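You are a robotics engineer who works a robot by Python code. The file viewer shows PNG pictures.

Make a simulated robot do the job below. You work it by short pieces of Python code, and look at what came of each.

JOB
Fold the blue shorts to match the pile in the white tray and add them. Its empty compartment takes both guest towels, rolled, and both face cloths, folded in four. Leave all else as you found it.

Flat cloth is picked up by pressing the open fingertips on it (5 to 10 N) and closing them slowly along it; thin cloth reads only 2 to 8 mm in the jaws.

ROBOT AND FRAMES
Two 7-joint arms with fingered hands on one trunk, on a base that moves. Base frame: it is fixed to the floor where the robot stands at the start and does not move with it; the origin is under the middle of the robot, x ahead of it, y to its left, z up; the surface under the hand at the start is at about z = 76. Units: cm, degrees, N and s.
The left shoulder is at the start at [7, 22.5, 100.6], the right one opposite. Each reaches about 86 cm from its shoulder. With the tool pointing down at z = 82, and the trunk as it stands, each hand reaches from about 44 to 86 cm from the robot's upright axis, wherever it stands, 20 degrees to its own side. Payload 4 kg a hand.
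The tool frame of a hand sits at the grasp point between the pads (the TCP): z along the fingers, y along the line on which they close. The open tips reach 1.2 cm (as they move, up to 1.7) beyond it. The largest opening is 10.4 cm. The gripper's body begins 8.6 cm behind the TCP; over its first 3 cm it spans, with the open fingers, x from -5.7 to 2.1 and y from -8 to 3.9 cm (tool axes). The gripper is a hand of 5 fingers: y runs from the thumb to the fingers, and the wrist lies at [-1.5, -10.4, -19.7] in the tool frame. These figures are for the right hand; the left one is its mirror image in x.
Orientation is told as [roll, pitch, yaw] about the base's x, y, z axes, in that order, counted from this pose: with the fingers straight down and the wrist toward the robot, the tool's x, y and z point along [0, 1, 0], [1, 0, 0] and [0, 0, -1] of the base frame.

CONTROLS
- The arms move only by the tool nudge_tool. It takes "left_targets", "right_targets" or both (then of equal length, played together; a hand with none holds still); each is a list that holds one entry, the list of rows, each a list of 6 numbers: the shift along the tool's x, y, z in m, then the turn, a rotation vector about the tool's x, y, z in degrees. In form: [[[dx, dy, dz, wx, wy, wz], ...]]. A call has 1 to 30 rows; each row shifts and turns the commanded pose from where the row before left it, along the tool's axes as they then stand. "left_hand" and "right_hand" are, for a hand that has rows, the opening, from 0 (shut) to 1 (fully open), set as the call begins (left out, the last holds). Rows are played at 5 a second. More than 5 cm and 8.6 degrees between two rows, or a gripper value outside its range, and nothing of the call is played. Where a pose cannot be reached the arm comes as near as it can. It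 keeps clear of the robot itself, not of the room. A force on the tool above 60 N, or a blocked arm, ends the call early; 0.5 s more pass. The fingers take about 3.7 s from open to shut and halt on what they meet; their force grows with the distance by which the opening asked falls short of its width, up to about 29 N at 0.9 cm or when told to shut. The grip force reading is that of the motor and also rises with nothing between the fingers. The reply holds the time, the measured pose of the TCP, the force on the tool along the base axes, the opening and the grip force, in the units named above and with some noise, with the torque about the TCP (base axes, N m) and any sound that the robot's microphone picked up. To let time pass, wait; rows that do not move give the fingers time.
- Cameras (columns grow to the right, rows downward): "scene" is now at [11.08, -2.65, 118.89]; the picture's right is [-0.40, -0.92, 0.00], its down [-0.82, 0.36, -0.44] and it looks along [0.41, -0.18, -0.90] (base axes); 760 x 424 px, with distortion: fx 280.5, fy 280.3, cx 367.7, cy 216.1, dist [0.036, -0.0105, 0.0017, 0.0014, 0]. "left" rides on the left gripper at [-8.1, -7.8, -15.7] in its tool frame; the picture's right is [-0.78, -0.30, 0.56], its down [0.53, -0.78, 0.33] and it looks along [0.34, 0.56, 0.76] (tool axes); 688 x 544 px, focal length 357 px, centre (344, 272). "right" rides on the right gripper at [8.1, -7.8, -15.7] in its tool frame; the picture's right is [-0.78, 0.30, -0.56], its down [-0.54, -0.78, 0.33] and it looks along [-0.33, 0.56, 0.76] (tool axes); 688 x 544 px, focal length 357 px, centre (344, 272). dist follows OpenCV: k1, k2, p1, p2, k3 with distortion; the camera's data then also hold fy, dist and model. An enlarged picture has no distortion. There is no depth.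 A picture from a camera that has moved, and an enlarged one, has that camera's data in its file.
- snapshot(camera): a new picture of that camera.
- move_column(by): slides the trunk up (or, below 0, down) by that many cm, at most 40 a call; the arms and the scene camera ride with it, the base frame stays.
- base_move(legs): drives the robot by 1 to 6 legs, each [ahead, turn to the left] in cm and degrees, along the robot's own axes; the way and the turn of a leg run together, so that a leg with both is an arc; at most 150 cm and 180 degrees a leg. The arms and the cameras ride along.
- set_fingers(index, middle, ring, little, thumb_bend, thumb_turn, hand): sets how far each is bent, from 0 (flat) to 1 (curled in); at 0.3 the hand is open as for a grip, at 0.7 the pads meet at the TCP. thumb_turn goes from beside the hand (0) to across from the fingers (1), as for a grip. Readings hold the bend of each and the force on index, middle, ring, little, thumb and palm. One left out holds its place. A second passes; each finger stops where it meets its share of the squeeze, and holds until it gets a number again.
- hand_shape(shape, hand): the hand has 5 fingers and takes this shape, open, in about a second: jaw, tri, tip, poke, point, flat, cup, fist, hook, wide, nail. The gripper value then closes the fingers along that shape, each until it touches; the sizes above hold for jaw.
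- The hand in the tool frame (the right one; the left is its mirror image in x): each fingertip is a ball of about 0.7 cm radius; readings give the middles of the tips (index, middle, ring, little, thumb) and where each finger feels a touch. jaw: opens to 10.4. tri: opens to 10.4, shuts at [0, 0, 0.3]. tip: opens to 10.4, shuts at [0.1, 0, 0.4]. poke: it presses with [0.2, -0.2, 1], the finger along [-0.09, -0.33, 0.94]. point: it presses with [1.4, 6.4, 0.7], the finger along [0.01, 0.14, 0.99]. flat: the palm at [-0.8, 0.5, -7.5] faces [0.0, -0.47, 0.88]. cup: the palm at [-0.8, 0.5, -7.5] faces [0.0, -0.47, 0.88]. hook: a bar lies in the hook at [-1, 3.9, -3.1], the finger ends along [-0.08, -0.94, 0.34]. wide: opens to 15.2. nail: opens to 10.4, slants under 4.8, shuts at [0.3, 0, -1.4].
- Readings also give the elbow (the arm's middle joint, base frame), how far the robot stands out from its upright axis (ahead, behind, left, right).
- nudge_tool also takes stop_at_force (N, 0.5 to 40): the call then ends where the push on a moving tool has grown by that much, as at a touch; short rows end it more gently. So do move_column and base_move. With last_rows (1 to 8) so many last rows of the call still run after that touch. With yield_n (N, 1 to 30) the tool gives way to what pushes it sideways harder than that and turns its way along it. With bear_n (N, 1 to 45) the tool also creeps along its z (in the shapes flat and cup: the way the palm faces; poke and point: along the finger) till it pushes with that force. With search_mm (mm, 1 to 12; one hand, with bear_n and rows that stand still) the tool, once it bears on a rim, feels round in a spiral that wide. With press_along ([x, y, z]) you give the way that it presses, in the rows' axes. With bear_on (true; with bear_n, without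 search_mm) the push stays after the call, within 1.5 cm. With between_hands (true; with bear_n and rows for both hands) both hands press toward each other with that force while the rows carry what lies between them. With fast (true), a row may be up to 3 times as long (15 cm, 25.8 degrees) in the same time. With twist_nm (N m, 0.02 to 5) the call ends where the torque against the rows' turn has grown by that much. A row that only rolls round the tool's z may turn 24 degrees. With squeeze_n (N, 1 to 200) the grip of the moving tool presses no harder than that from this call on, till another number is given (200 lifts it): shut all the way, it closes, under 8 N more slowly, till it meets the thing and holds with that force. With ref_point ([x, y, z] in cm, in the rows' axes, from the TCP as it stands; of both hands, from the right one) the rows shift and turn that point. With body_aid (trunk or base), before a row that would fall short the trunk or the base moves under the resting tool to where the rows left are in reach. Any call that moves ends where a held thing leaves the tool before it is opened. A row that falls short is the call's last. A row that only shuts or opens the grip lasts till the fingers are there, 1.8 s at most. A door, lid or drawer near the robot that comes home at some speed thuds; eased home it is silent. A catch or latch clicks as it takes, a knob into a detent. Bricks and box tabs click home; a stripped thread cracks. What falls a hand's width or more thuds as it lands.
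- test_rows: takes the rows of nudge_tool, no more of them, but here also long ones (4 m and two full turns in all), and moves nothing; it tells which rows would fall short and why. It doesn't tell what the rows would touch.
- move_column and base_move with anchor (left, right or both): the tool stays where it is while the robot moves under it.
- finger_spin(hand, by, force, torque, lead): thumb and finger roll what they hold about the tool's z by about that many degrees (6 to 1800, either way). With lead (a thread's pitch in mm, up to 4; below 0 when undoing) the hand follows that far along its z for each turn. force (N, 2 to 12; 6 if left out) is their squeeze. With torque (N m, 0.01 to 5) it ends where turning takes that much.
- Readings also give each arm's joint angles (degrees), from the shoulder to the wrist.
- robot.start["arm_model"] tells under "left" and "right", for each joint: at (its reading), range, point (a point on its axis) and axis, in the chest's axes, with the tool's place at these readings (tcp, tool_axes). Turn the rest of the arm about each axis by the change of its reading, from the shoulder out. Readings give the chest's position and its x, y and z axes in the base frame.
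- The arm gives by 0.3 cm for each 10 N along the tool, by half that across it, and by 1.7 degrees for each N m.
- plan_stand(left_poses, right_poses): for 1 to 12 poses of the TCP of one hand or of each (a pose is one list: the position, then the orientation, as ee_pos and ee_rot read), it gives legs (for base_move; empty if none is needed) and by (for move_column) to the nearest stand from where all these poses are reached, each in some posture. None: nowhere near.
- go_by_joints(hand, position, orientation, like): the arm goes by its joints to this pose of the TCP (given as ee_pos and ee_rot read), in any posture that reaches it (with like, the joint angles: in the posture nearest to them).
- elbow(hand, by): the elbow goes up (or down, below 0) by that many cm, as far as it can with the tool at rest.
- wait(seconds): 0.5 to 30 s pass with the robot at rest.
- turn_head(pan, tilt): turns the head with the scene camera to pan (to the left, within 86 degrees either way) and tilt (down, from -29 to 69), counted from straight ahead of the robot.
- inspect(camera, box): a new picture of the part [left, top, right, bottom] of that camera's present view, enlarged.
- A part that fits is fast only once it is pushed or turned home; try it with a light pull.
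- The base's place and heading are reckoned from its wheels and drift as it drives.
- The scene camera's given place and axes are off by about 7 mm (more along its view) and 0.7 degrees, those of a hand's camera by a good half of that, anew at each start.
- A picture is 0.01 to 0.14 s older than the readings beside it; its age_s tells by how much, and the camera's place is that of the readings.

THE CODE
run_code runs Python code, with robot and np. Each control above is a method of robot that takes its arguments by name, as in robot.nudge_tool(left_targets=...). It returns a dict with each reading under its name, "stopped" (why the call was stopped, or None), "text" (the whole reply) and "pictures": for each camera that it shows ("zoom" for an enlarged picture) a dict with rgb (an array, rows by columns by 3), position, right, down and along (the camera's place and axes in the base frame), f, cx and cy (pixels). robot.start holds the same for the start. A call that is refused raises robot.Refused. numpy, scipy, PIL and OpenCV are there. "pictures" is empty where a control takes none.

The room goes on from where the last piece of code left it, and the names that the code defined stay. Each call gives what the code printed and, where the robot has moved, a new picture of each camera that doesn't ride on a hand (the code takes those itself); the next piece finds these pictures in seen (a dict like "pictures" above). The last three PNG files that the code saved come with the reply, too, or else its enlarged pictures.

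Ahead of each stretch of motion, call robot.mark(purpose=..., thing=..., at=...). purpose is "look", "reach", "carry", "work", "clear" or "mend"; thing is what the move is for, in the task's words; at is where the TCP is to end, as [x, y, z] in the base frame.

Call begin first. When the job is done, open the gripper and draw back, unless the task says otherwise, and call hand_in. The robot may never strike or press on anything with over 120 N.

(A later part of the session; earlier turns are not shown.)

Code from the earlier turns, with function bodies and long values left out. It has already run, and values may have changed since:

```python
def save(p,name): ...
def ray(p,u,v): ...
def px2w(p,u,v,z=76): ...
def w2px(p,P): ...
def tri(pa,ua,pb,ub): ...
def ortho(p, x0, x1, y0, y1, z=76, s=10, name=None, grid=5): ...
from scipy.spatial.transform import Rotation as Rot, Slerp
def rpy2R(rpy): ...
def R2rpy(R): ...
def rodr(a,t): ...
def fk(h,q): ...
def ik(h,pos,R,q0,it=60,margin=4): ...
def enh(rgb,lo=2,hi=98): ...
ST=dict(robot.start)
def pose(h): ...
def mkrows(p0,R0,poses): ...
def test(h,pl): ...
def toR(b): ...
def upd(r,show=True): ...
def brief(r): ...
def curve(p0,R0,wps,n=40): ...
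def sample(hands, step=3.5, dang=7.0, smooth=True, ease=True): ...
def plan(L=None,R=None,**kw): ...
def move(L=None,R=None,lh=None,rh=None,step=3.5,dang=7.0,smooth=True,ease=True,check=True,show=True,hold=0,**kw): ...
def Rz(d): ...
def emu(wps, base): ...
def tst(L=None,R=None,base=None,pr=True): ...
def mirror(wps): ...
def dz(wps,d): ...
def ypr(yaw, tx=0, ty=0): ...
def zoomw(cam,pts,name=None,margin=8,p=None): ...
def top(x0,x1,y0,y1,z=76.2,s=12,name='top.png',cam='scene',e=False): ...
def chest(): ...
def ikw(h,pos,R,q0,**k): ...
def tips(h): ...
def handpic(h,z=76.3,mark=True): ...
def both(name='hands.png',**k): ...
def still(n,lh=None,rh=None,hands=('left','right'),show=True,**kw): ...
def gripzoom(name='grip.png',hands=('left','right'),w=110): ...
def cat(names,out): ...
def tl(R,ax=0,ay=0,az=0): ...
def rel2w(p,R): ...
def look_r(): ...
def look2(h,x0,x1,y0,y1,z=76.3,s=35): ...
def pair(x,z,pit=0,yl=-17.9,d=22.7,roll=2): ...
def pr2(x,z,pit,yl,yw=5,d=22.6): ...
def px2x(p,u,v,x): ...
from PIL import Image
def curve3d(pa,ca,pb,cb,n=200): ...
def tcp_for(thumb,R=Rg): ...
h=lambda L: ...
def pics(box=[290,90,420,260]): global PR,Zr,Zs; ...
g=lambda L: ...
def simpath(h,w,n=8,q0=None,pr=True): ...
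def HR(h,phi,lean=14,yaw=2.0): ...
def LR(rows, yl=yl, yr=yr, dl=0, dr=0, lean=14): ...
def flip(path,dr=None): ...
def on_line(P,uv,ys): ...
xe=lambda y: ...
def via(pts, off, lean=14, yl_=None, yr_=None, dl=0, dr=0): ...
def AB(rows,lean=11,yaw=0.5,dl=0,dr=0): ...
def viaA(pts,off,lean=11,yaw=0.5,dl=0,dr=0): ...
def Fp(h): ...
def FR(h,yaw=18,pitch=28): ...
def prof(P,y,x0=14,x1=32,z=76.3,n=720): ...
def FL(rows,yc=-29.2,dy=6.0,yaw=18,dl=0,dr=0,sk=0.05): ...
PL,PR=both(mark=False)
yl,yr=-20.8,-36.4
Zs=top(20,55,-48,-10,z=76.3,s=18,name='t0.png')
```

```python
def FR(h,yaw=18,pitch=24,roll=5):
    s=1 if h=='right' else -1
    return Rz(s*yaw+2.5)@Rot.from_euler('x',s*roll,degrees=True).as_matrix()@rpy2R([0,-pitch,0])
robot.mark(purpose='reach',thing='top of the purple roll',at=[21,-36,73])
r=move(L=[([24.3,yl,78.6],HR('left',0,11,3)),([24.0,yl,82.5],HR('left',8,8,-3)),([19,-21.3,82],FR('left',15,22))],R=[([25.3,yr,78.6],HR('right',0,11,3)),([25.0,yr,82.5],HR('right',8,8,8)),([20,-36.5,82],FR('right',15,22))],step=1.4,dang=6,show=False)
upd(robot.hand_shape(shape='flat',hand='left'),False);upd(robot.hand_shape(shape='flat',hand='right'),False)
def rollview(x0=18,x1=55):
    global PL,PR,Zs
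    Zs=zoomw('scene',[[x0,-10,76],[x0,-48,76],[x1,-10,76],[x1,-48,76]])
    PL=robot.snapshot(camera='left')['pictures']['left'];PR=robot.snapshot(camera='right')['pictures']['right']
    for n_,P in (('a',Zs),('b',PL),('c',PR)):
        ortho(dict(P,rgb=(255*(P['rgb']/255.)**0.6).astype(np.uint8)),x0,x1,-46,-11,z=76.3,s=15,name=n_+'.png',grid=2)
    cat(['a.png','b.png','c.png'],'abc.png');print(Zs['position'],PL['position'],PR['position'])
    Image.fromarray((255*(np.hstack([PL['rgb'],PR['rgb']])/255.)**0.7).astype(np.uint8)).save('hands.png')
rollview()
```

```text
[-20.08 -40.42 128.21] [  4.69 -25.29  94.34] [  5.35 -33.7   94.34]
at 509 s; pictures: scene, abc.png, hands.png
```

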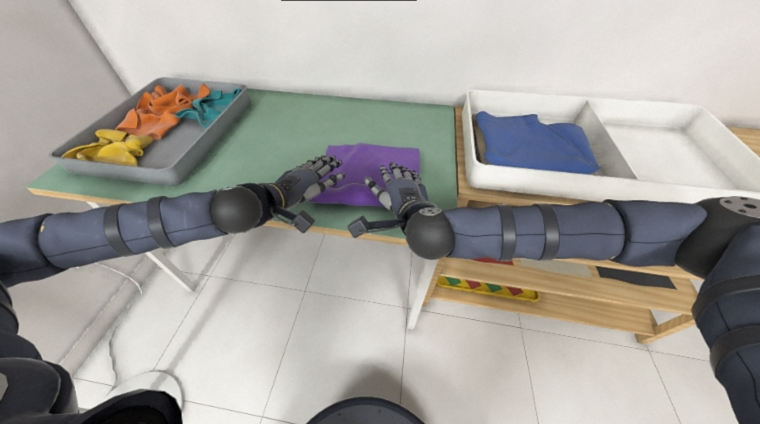

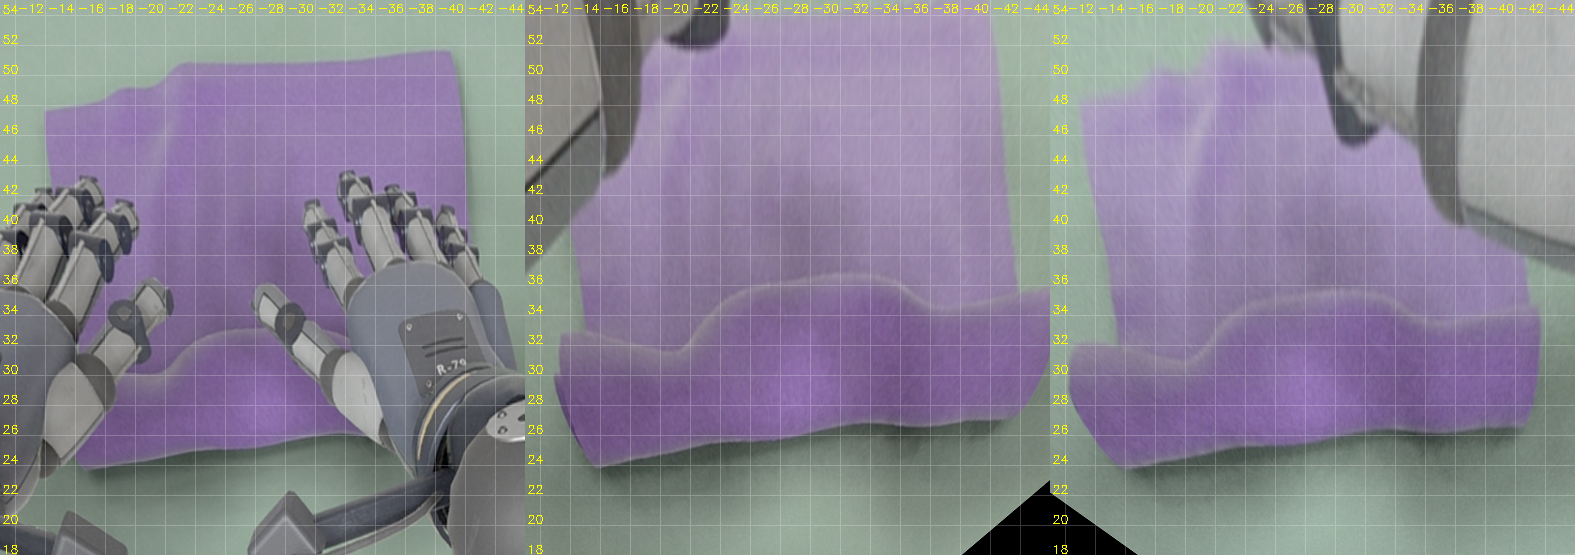

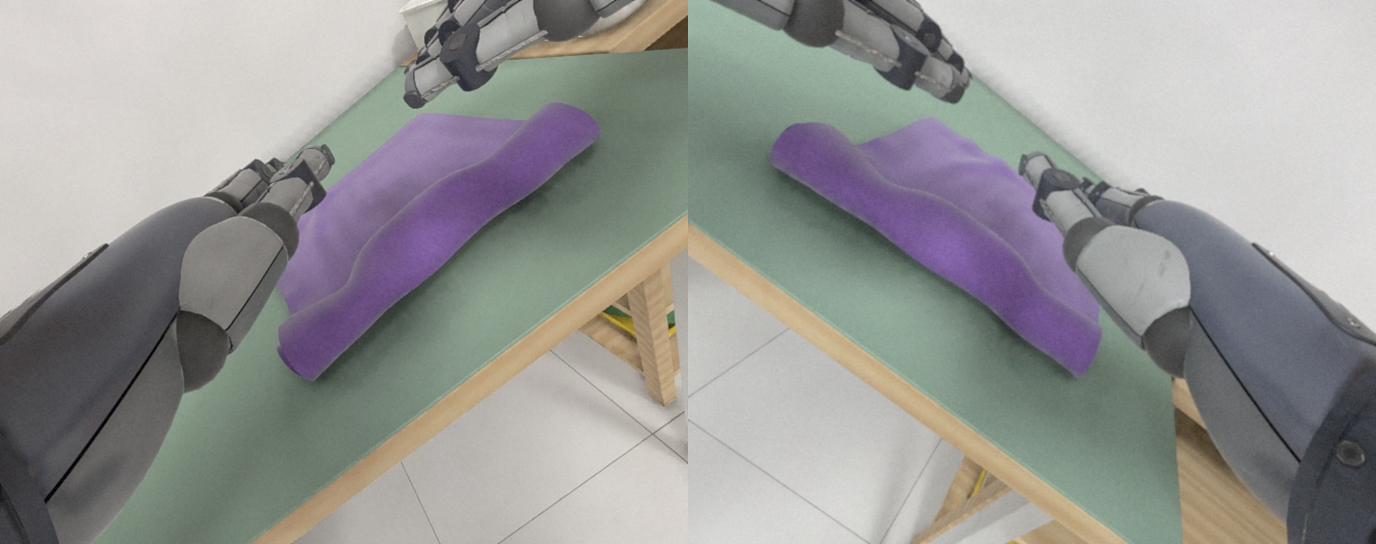

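```python
def FL(rows,yc=-28.6,dy=5.8,yaw=18,dl=0,dr=0,sk=0.06,x0=27):
    out={'L':[],'R':[]}
    for x,z,*p in rows:
        for k,h,s,d in (('L','left',1,dl),('R','right',-1,dr)):
            R=FR(h,yaw,*p);out[k].append((np.array([x+d,yc+s*dy+sk*(x-x0),z])-R@Fp(h),R))
    return out
r=move(**FL([(27.0,82),(27.3,78.6)],dr=1.4),step=1.6,dang=6,show=False)
print(tips('left').round(1),tips('right').round(1))
PL,PR=both(name='h0.png',mark=False)
robot.mark(purpose='work',thing='roll the purple guest towel',at=[34,-35,71.5])
r=move(**FL([(41,78.0)],dr=1.3),step=1.1)
PL,PR=both(name='h1.png',mark=False)
Z=top(8,58,-50,-10,z=76.3,s=14)
```

```text
[[ 26.7 -24.9  79.6]
 [ 28.4 -23.   79.2]
 [ 28.  -20.6  79.1]
 [ 26.1 -17.9  79.1]
 [ 21.5 -26.3  80.3]] [[ 27.7 -32.3  79.1]
 [ 29.7 -34.   79.3]
 [ 29.6 -36.4  78.9]
 [ 27.9 -39.4  78.9]
 [ 22.6 -31.3  80.1]]
t 515.5 stopped: None base [-33.41, -42.15, 1.7] chest z 108.19
  L [33.15, -21.45, 72.63] [-5.5, -23.9, -13.4] F [-3.7, -1.6, 3.8] open 9.6 grip 0.0 [0.0, 0.1, 0.1, 0.1, 0.0, 0.0]
  R [34.47, -34.78, 72.57] [5.3, -24.0, 18.6] F [-0.9, -0.1, 0.6] open 9.6 grip 0.1 [0.0, 0.0, 0.0, 0.0, 0.1, 0.0]
  > left joints allow a turn about the tool's z of: [320.0, -180.0]
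  > right joints allow a turn about the tool's z of: [100.0, -100.0]
at 516 s; pictures: scene, h0.png, h1.png, top.png
```

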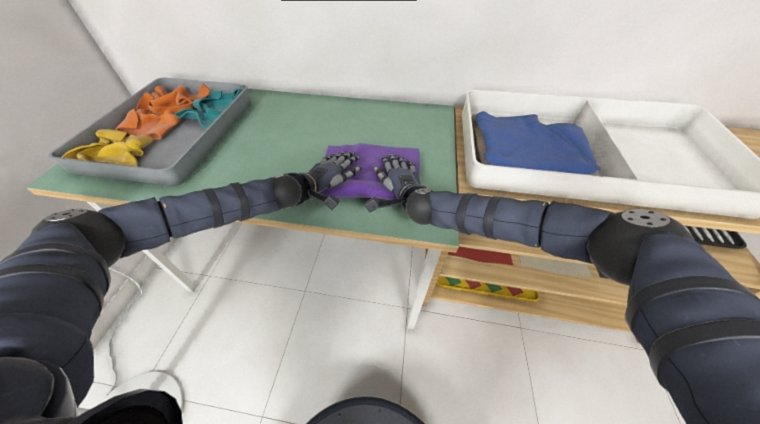

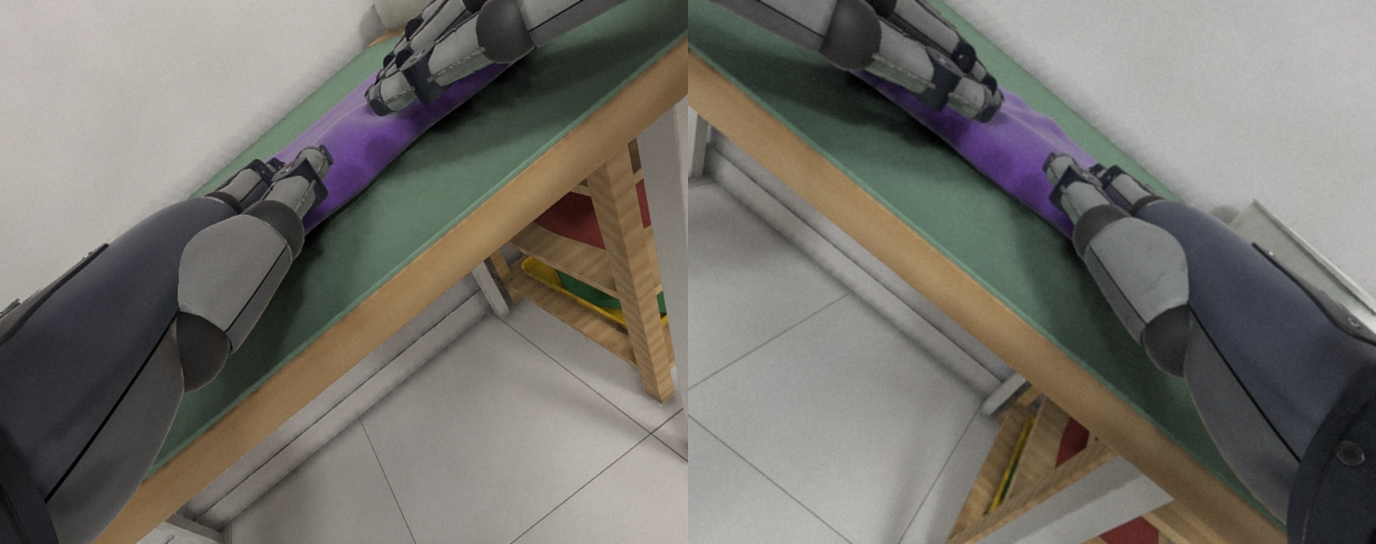

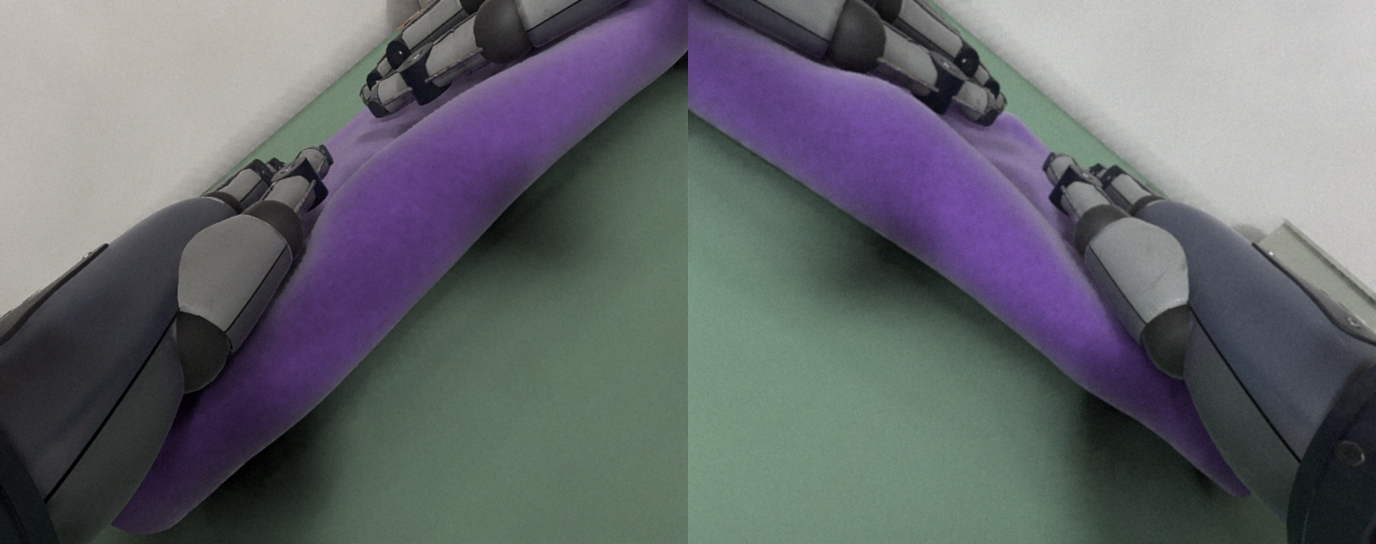

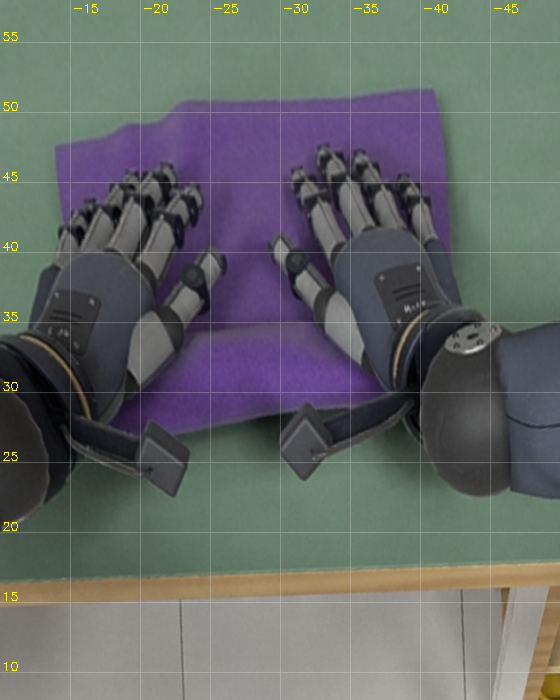

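```python
def FR(h,yaw=18,pitch=31,roll=2):
    s=1 if h=='right' else -1
    return Rz(s*yaw+2.5)@Rot.from_euler('x',s*roll,degrees=True).as_matrix()@rpy2R([0,-pitch,0])
r=move(**FL([(41,80.8,26),(35.5,82.6,29),(30.3,81.5,31)],dr=1.5),step=2.0,dang=6,show=False)
rollview()
```

```text
[-20.07 -40.41 128.16] [  6.86 -25.45  84.91] [  8.22 -33.34  84.94]
at 518 s; pictures: scene, abc.png, hands.png
```

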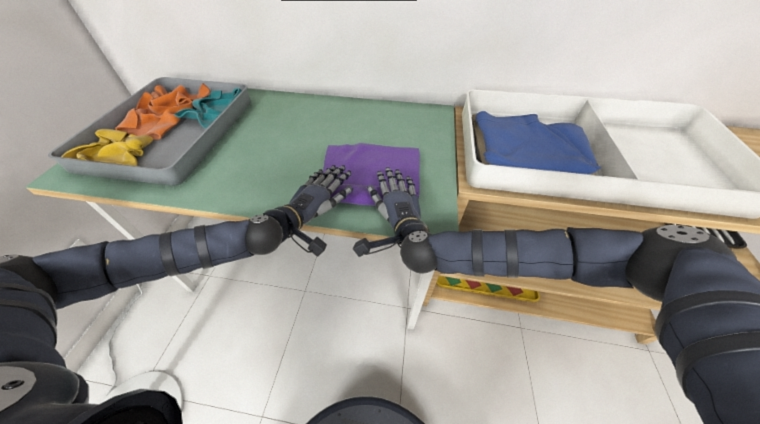

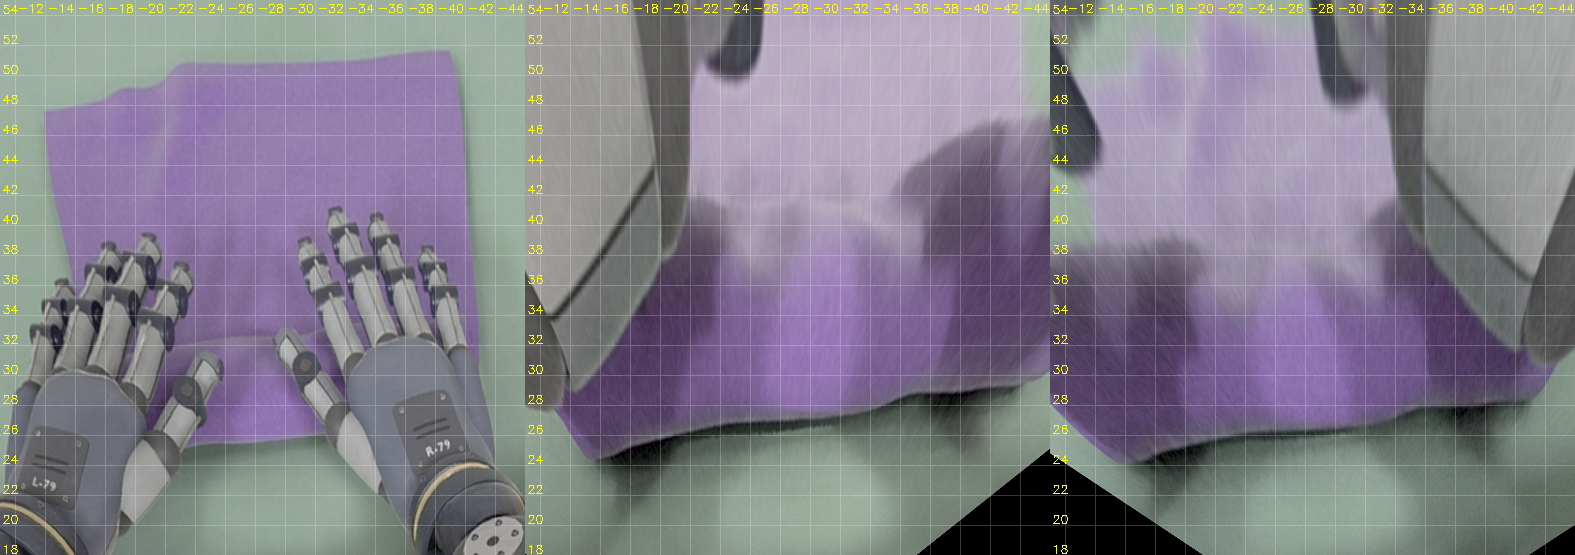

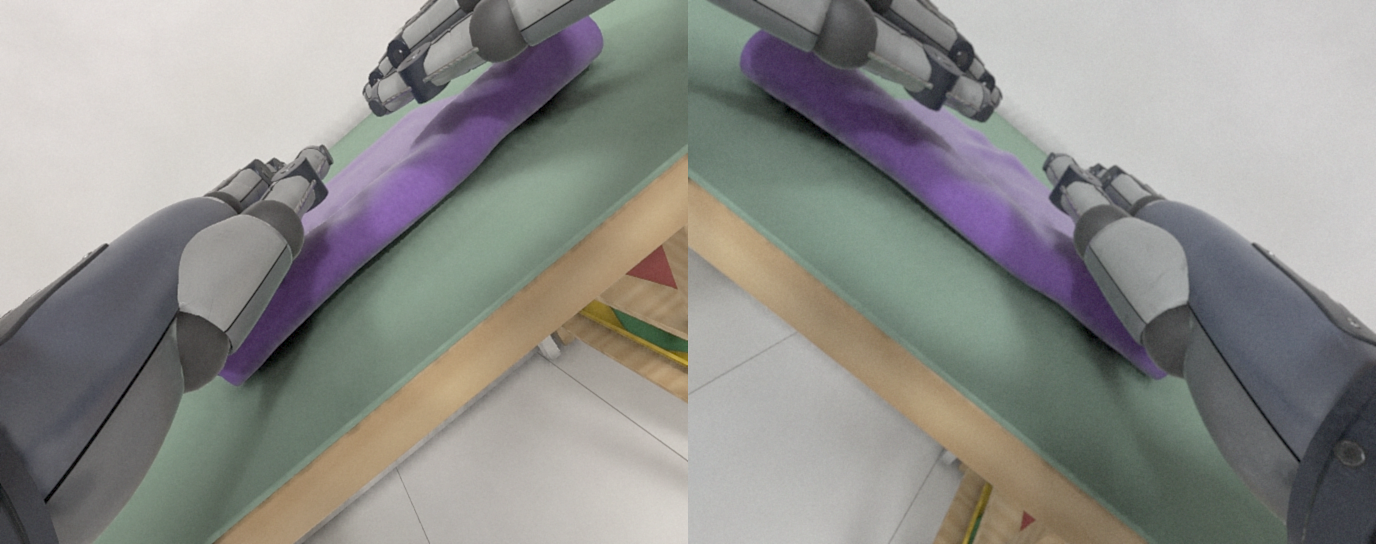

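```python
r=move(**FL([(27.6,80.3),(27.7,78.15)],dr=1.9),step=1.3,dang=6,show=False)
r=move(**FL([(36,78.3,30.5),(44,78.5,30)],dr=1.6),step=1.1)
PL,PR=both(name='h1.png',mark=False)
Z=top(8,58,-50,-10,z=76.3,s=14)
```

```text
t 522.7 stopped: None base [-33.41, -42.15, 1.7] chest z 108.09
  L [36.7, -21.13, 72.38] [-2.3, -30.4, -14.4] F [-0.6, -1.7, 6.1] open 9.6 grip 0.0 [0.0, 0.0, 0.0, 0.1, 0.0, 0.0]
  R [38.3, -34.67, 72.32] [2.3, -29.9, 19.4] F [-2.0, -0.3, 3.3] open 9.6 grip 0.2 [0.0, 0.0, 0.1, 0.1, 0.0, 0.1]
  > left joints allow a turn about the tool's z of: [110.0, -180.0]
  > right joints allow a turn about the tool's z of: [80.0, -80.0]
at 523 s; pictures: scene, h1.png, top.png
```

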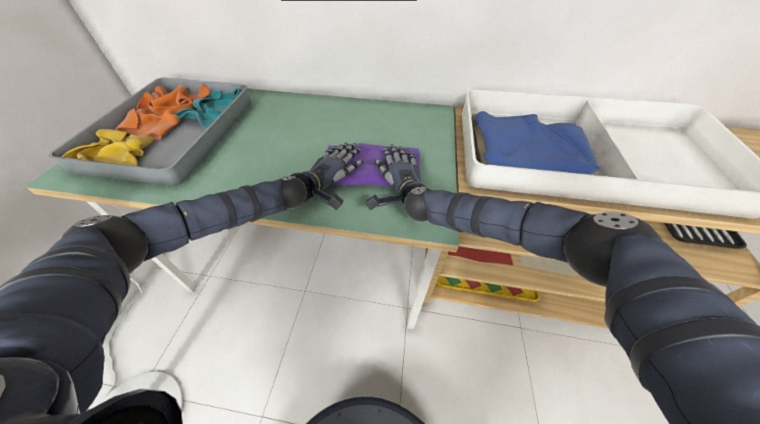

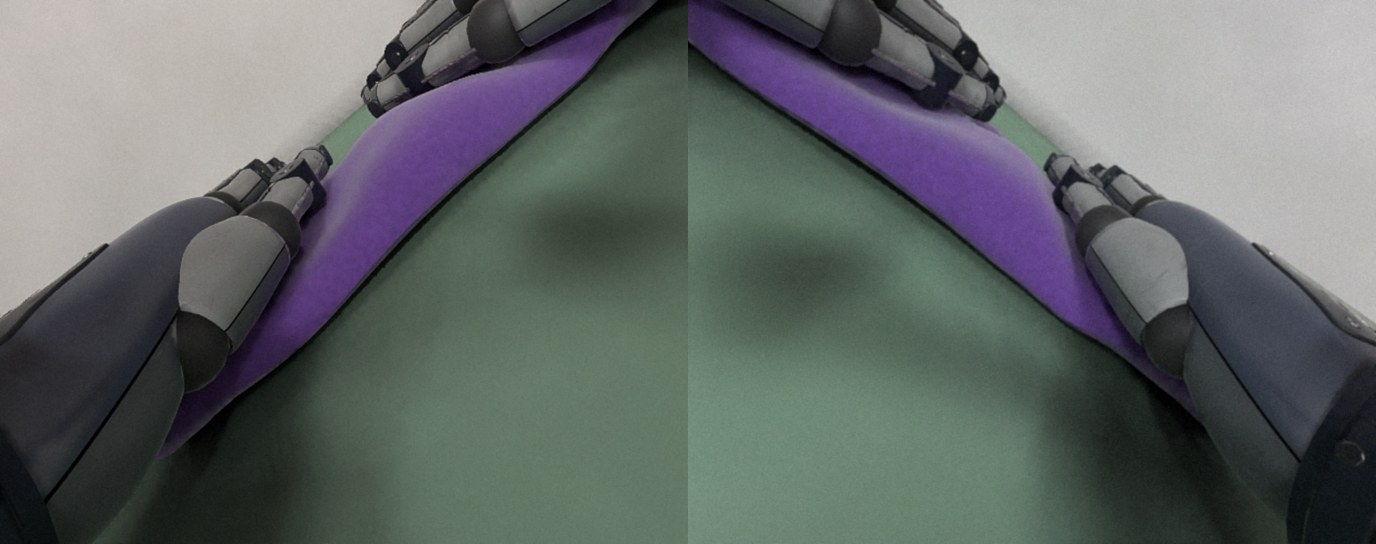

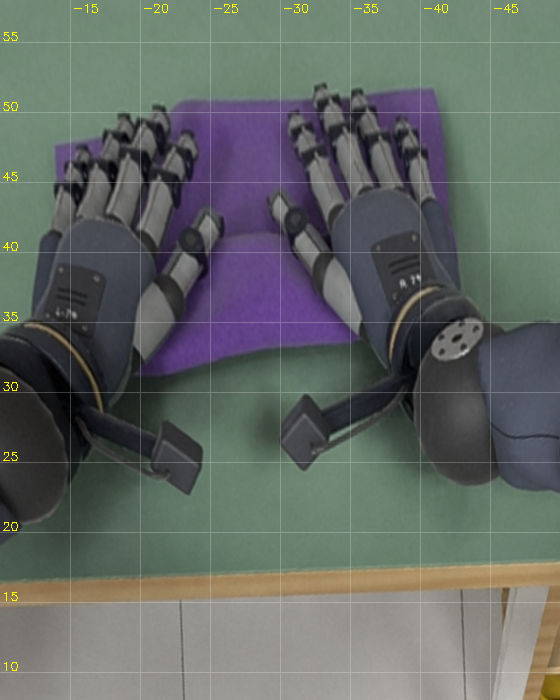

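```python
r=move(**FL([(44.3,81.3,30),(40,83,29),(35.5,82.5,30)],dr=1.8),step=1.8,dang=6,show=False)
rollview(22,59)
```

```text
[-20.07 -40.42 128.21] [ 12.28 -25.28  86.31] [ 13.79 -32.96  86.07]
at 525 s; pictures: scene, abc.png, hands.png
```

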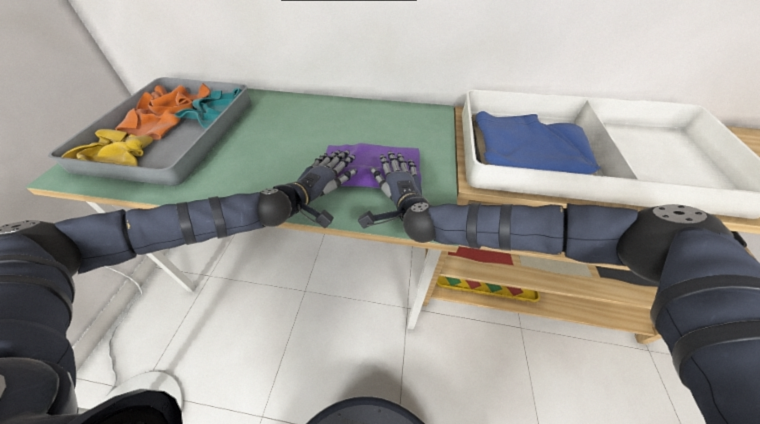

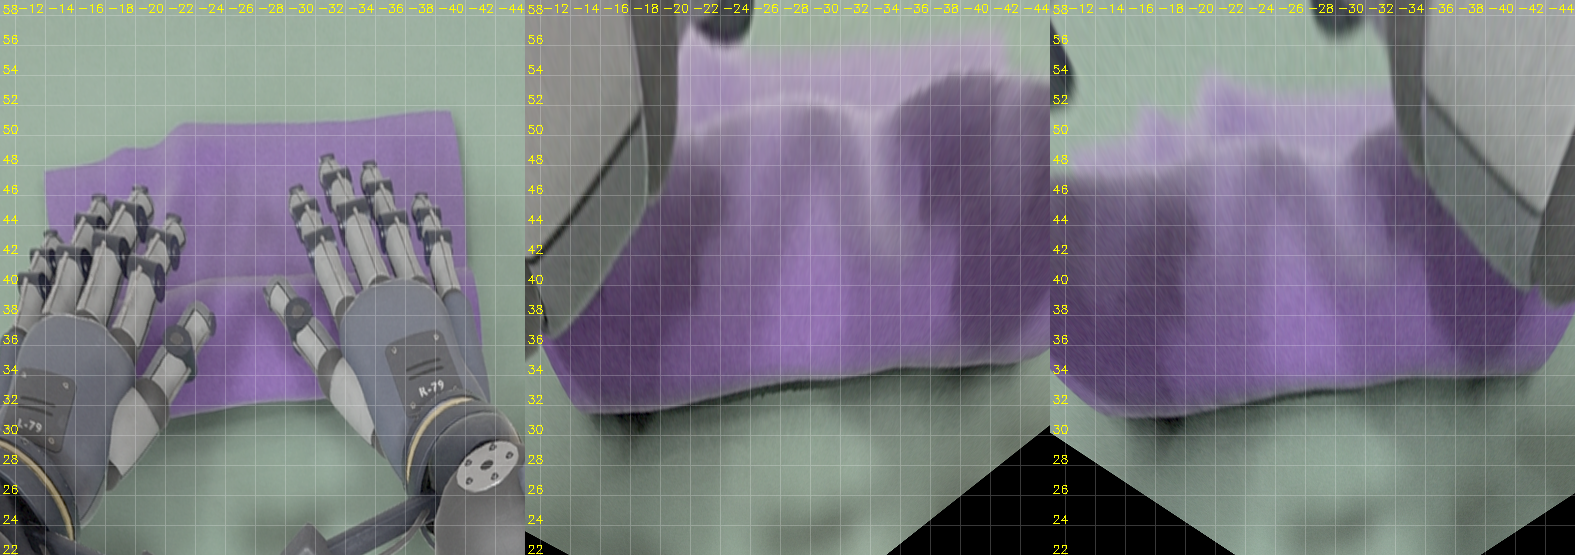

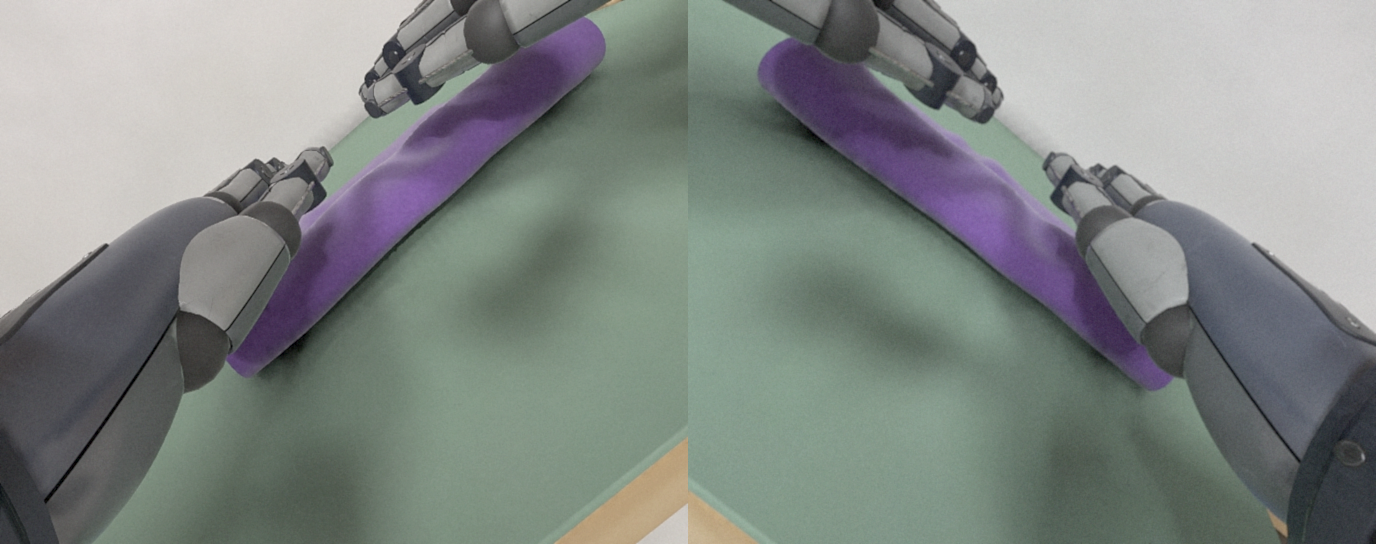

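```python
robot.mark(purpose='work',thing='roll the purple guest towel',at=[45,-34,73])
r=upd(robot.base_move(legs=[[13,0]],anchor='both'))
r=move(**FL([(35.0,80.8),(35.0,78.6)],dr=1.7),step=1.3,dang=6,show=False)
r=move(**FL([(43,78.75,30),(51,78.95,29.5)],dr=1.6),step=1.1)
PL,PR=both(name='h1.png',mark=False)
Z=top(18,66,-50,-10,z=76.3,s=14)
```

```text
t 527.9 stopped: None base [-21.09, -41.8, 1.8] chest z 108.24
  L [27.71, -21.65, 76.17] [-2.3, -29.4, -14.2] F [-0.3, -2.3, 3.0] open 9.6 grip 0.1 [0.1, 0.0, 0.0, 0.0, 0.0, 0.0]
  R [29.66, -35.13, 76.11] [2.4, -29.9, 19.3] F [1.1, -0.1, 1.3] open 9.6 grip 0.1 [0.0, 0.0, 0.1, 0.0, 0.0, 0.0]
t 533.9 stopped: None base [-21.1, -41.8, 1.9] chest z 108.25
  L [43.71, -20.8, 72.78] [-2.0, -29.6, -14.8] F [-2.5, -1.1, 3.5] open 9.6 grip 0.1 [0.0, 0.0, 0.0, 0.0, 0.0, 0.0]
  R [45.25, -34.25, 72.86] [2.2, -29.8, 19.3] F [-1.8, -0.2, 2.4] open 0.0 grip 0.0 [0.0, 0.0, 0.0, 0.1, 0.1, 0.0]
  > left joints allow a turn about the tool's z of: [310.0, -210.0]
  > right joints allow a turn about the tool's z of: [110.0, -130.0]
at 534 s; pictures: scene, h1.png, top.png
```

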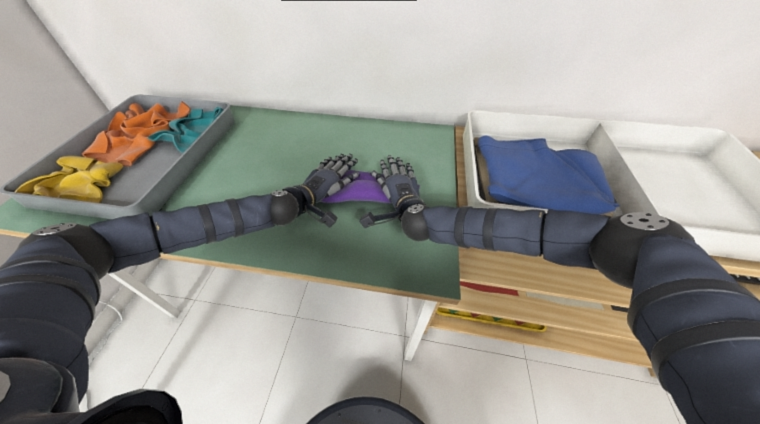

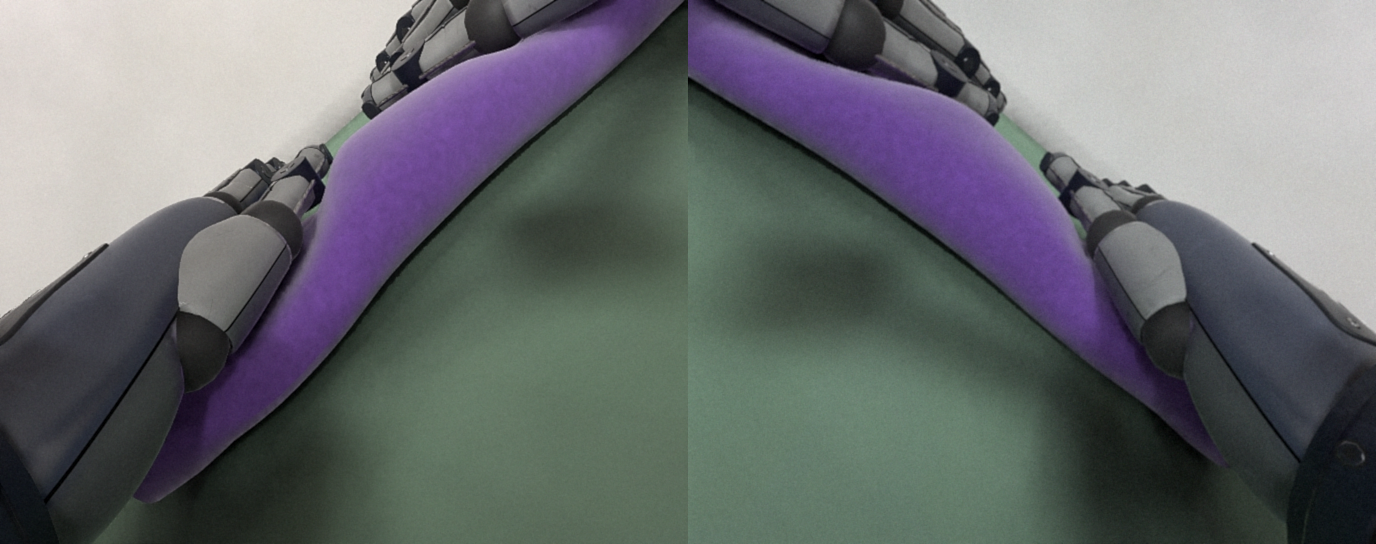

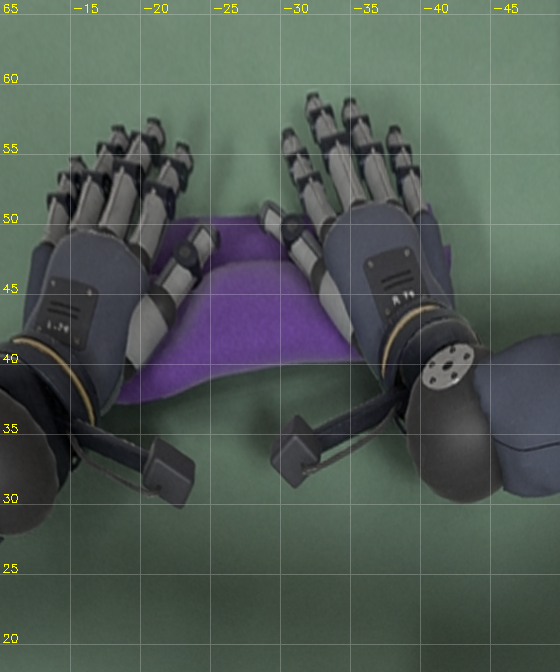

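```python
r=move(**FL([(51.3,81.8,29.5),(47,83.3,29),(42.3,82.5,30)],dr=2.2),step=1.8,dang=6,show=False)
rollview(28,65)
```

```text
[ -7.61 -40.   128.3 ] [ 19.01 -24.86  86.19] [ 21.07 -32.62  86.24]
at 537 s; pictures: scene, abc.png, hands.png
```

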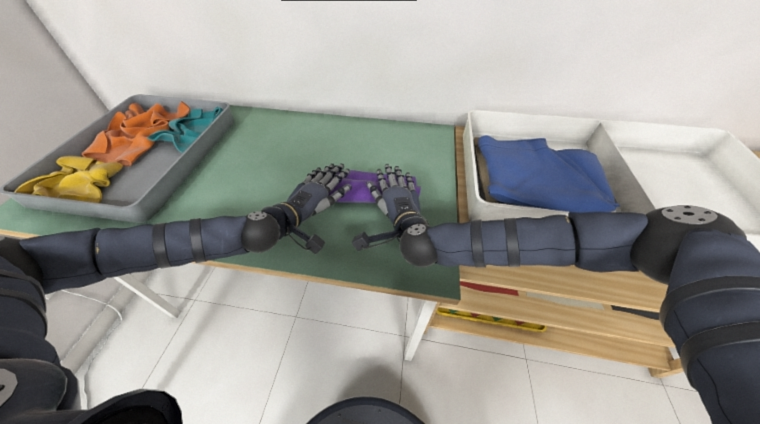

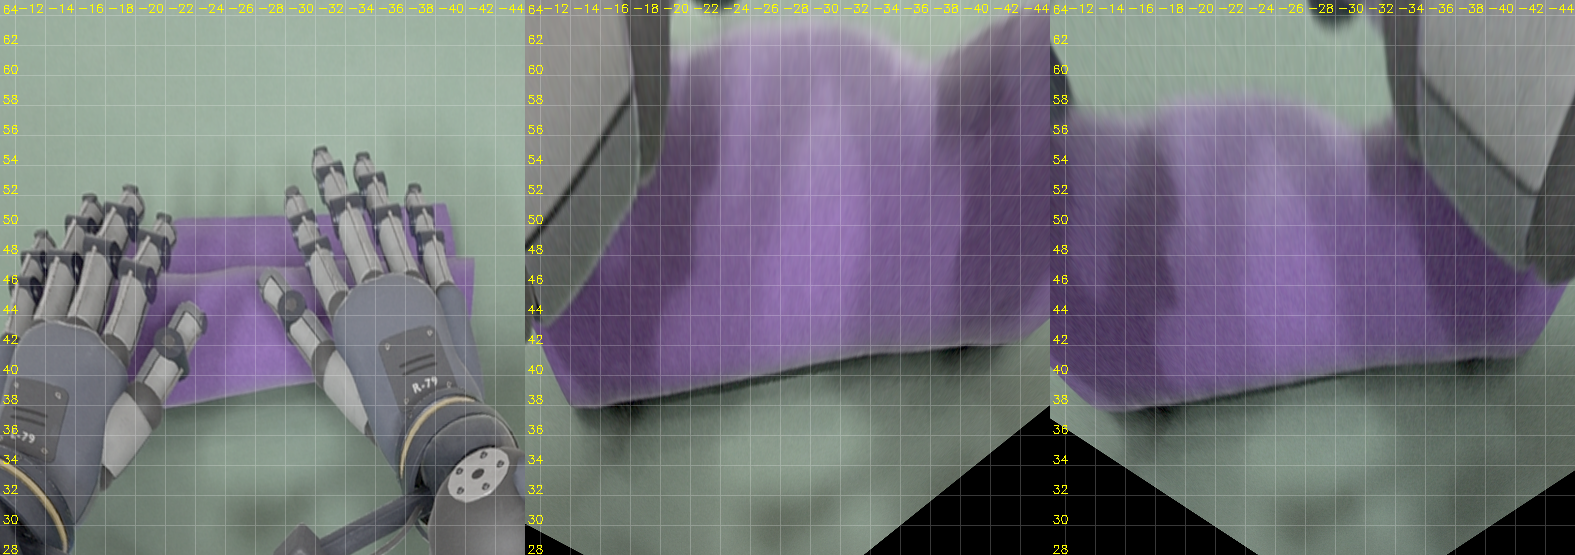

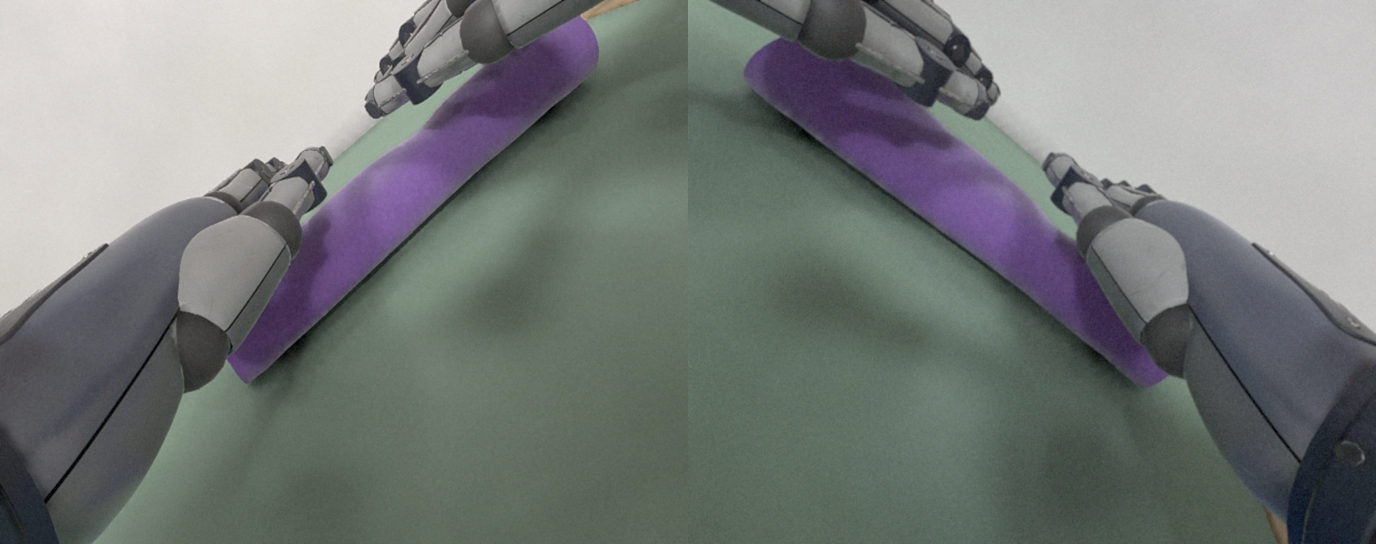

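```python
r=move(**FL([(41.3,81.2),(41.3,79.0)],dr=2.2),step=1.3,dang=6,show=False)
r=move(**FL([(49,79.1,30),(56.5,79.25,29.5)],dr=1.9),step=1.1)
Z=top(18,66,-50,-10,z=76.3,s=14)
r=move(**FL([(56.8,82,29.5),(52,84.5,28),(44,85.5,27)],dr=2.0),step=2.0,dang=6,show=False)
rollview(33,70)
```

```text
t 541.4 stopped: None base [-21.1, -41.8, 1.9] chest z 108.25
  L [49.16, -20.39, 73.05] [-2.4, -29.6, -14.6] F [-1.1, -2.1, 3.8] open 0.0 grip 0.0 [0.0, 0.0, 0.0, 0.0, 0.1, 0.0]
  R [51.15, -33.89, 73.08] [2.3, -29.4, 19.6] F [-2.4, 0.1, 3.4] open 9.6 grip 0.0 [0.1, 0.1, 0.0, 0.0, 0.0, 0.1]
  > left joints allow a turn about the tool's z of: [110.0, -170.0]
  > right joints allow a turn about the tool's z of: [80.0, -80.0]
[ -7.6  -39.99 128.33] [ 21.01 -24.81  90.45] [ 22.62 -32.48  90.16]
at 544 s; pictures: scene, top.png, abc.png, hands.png
```

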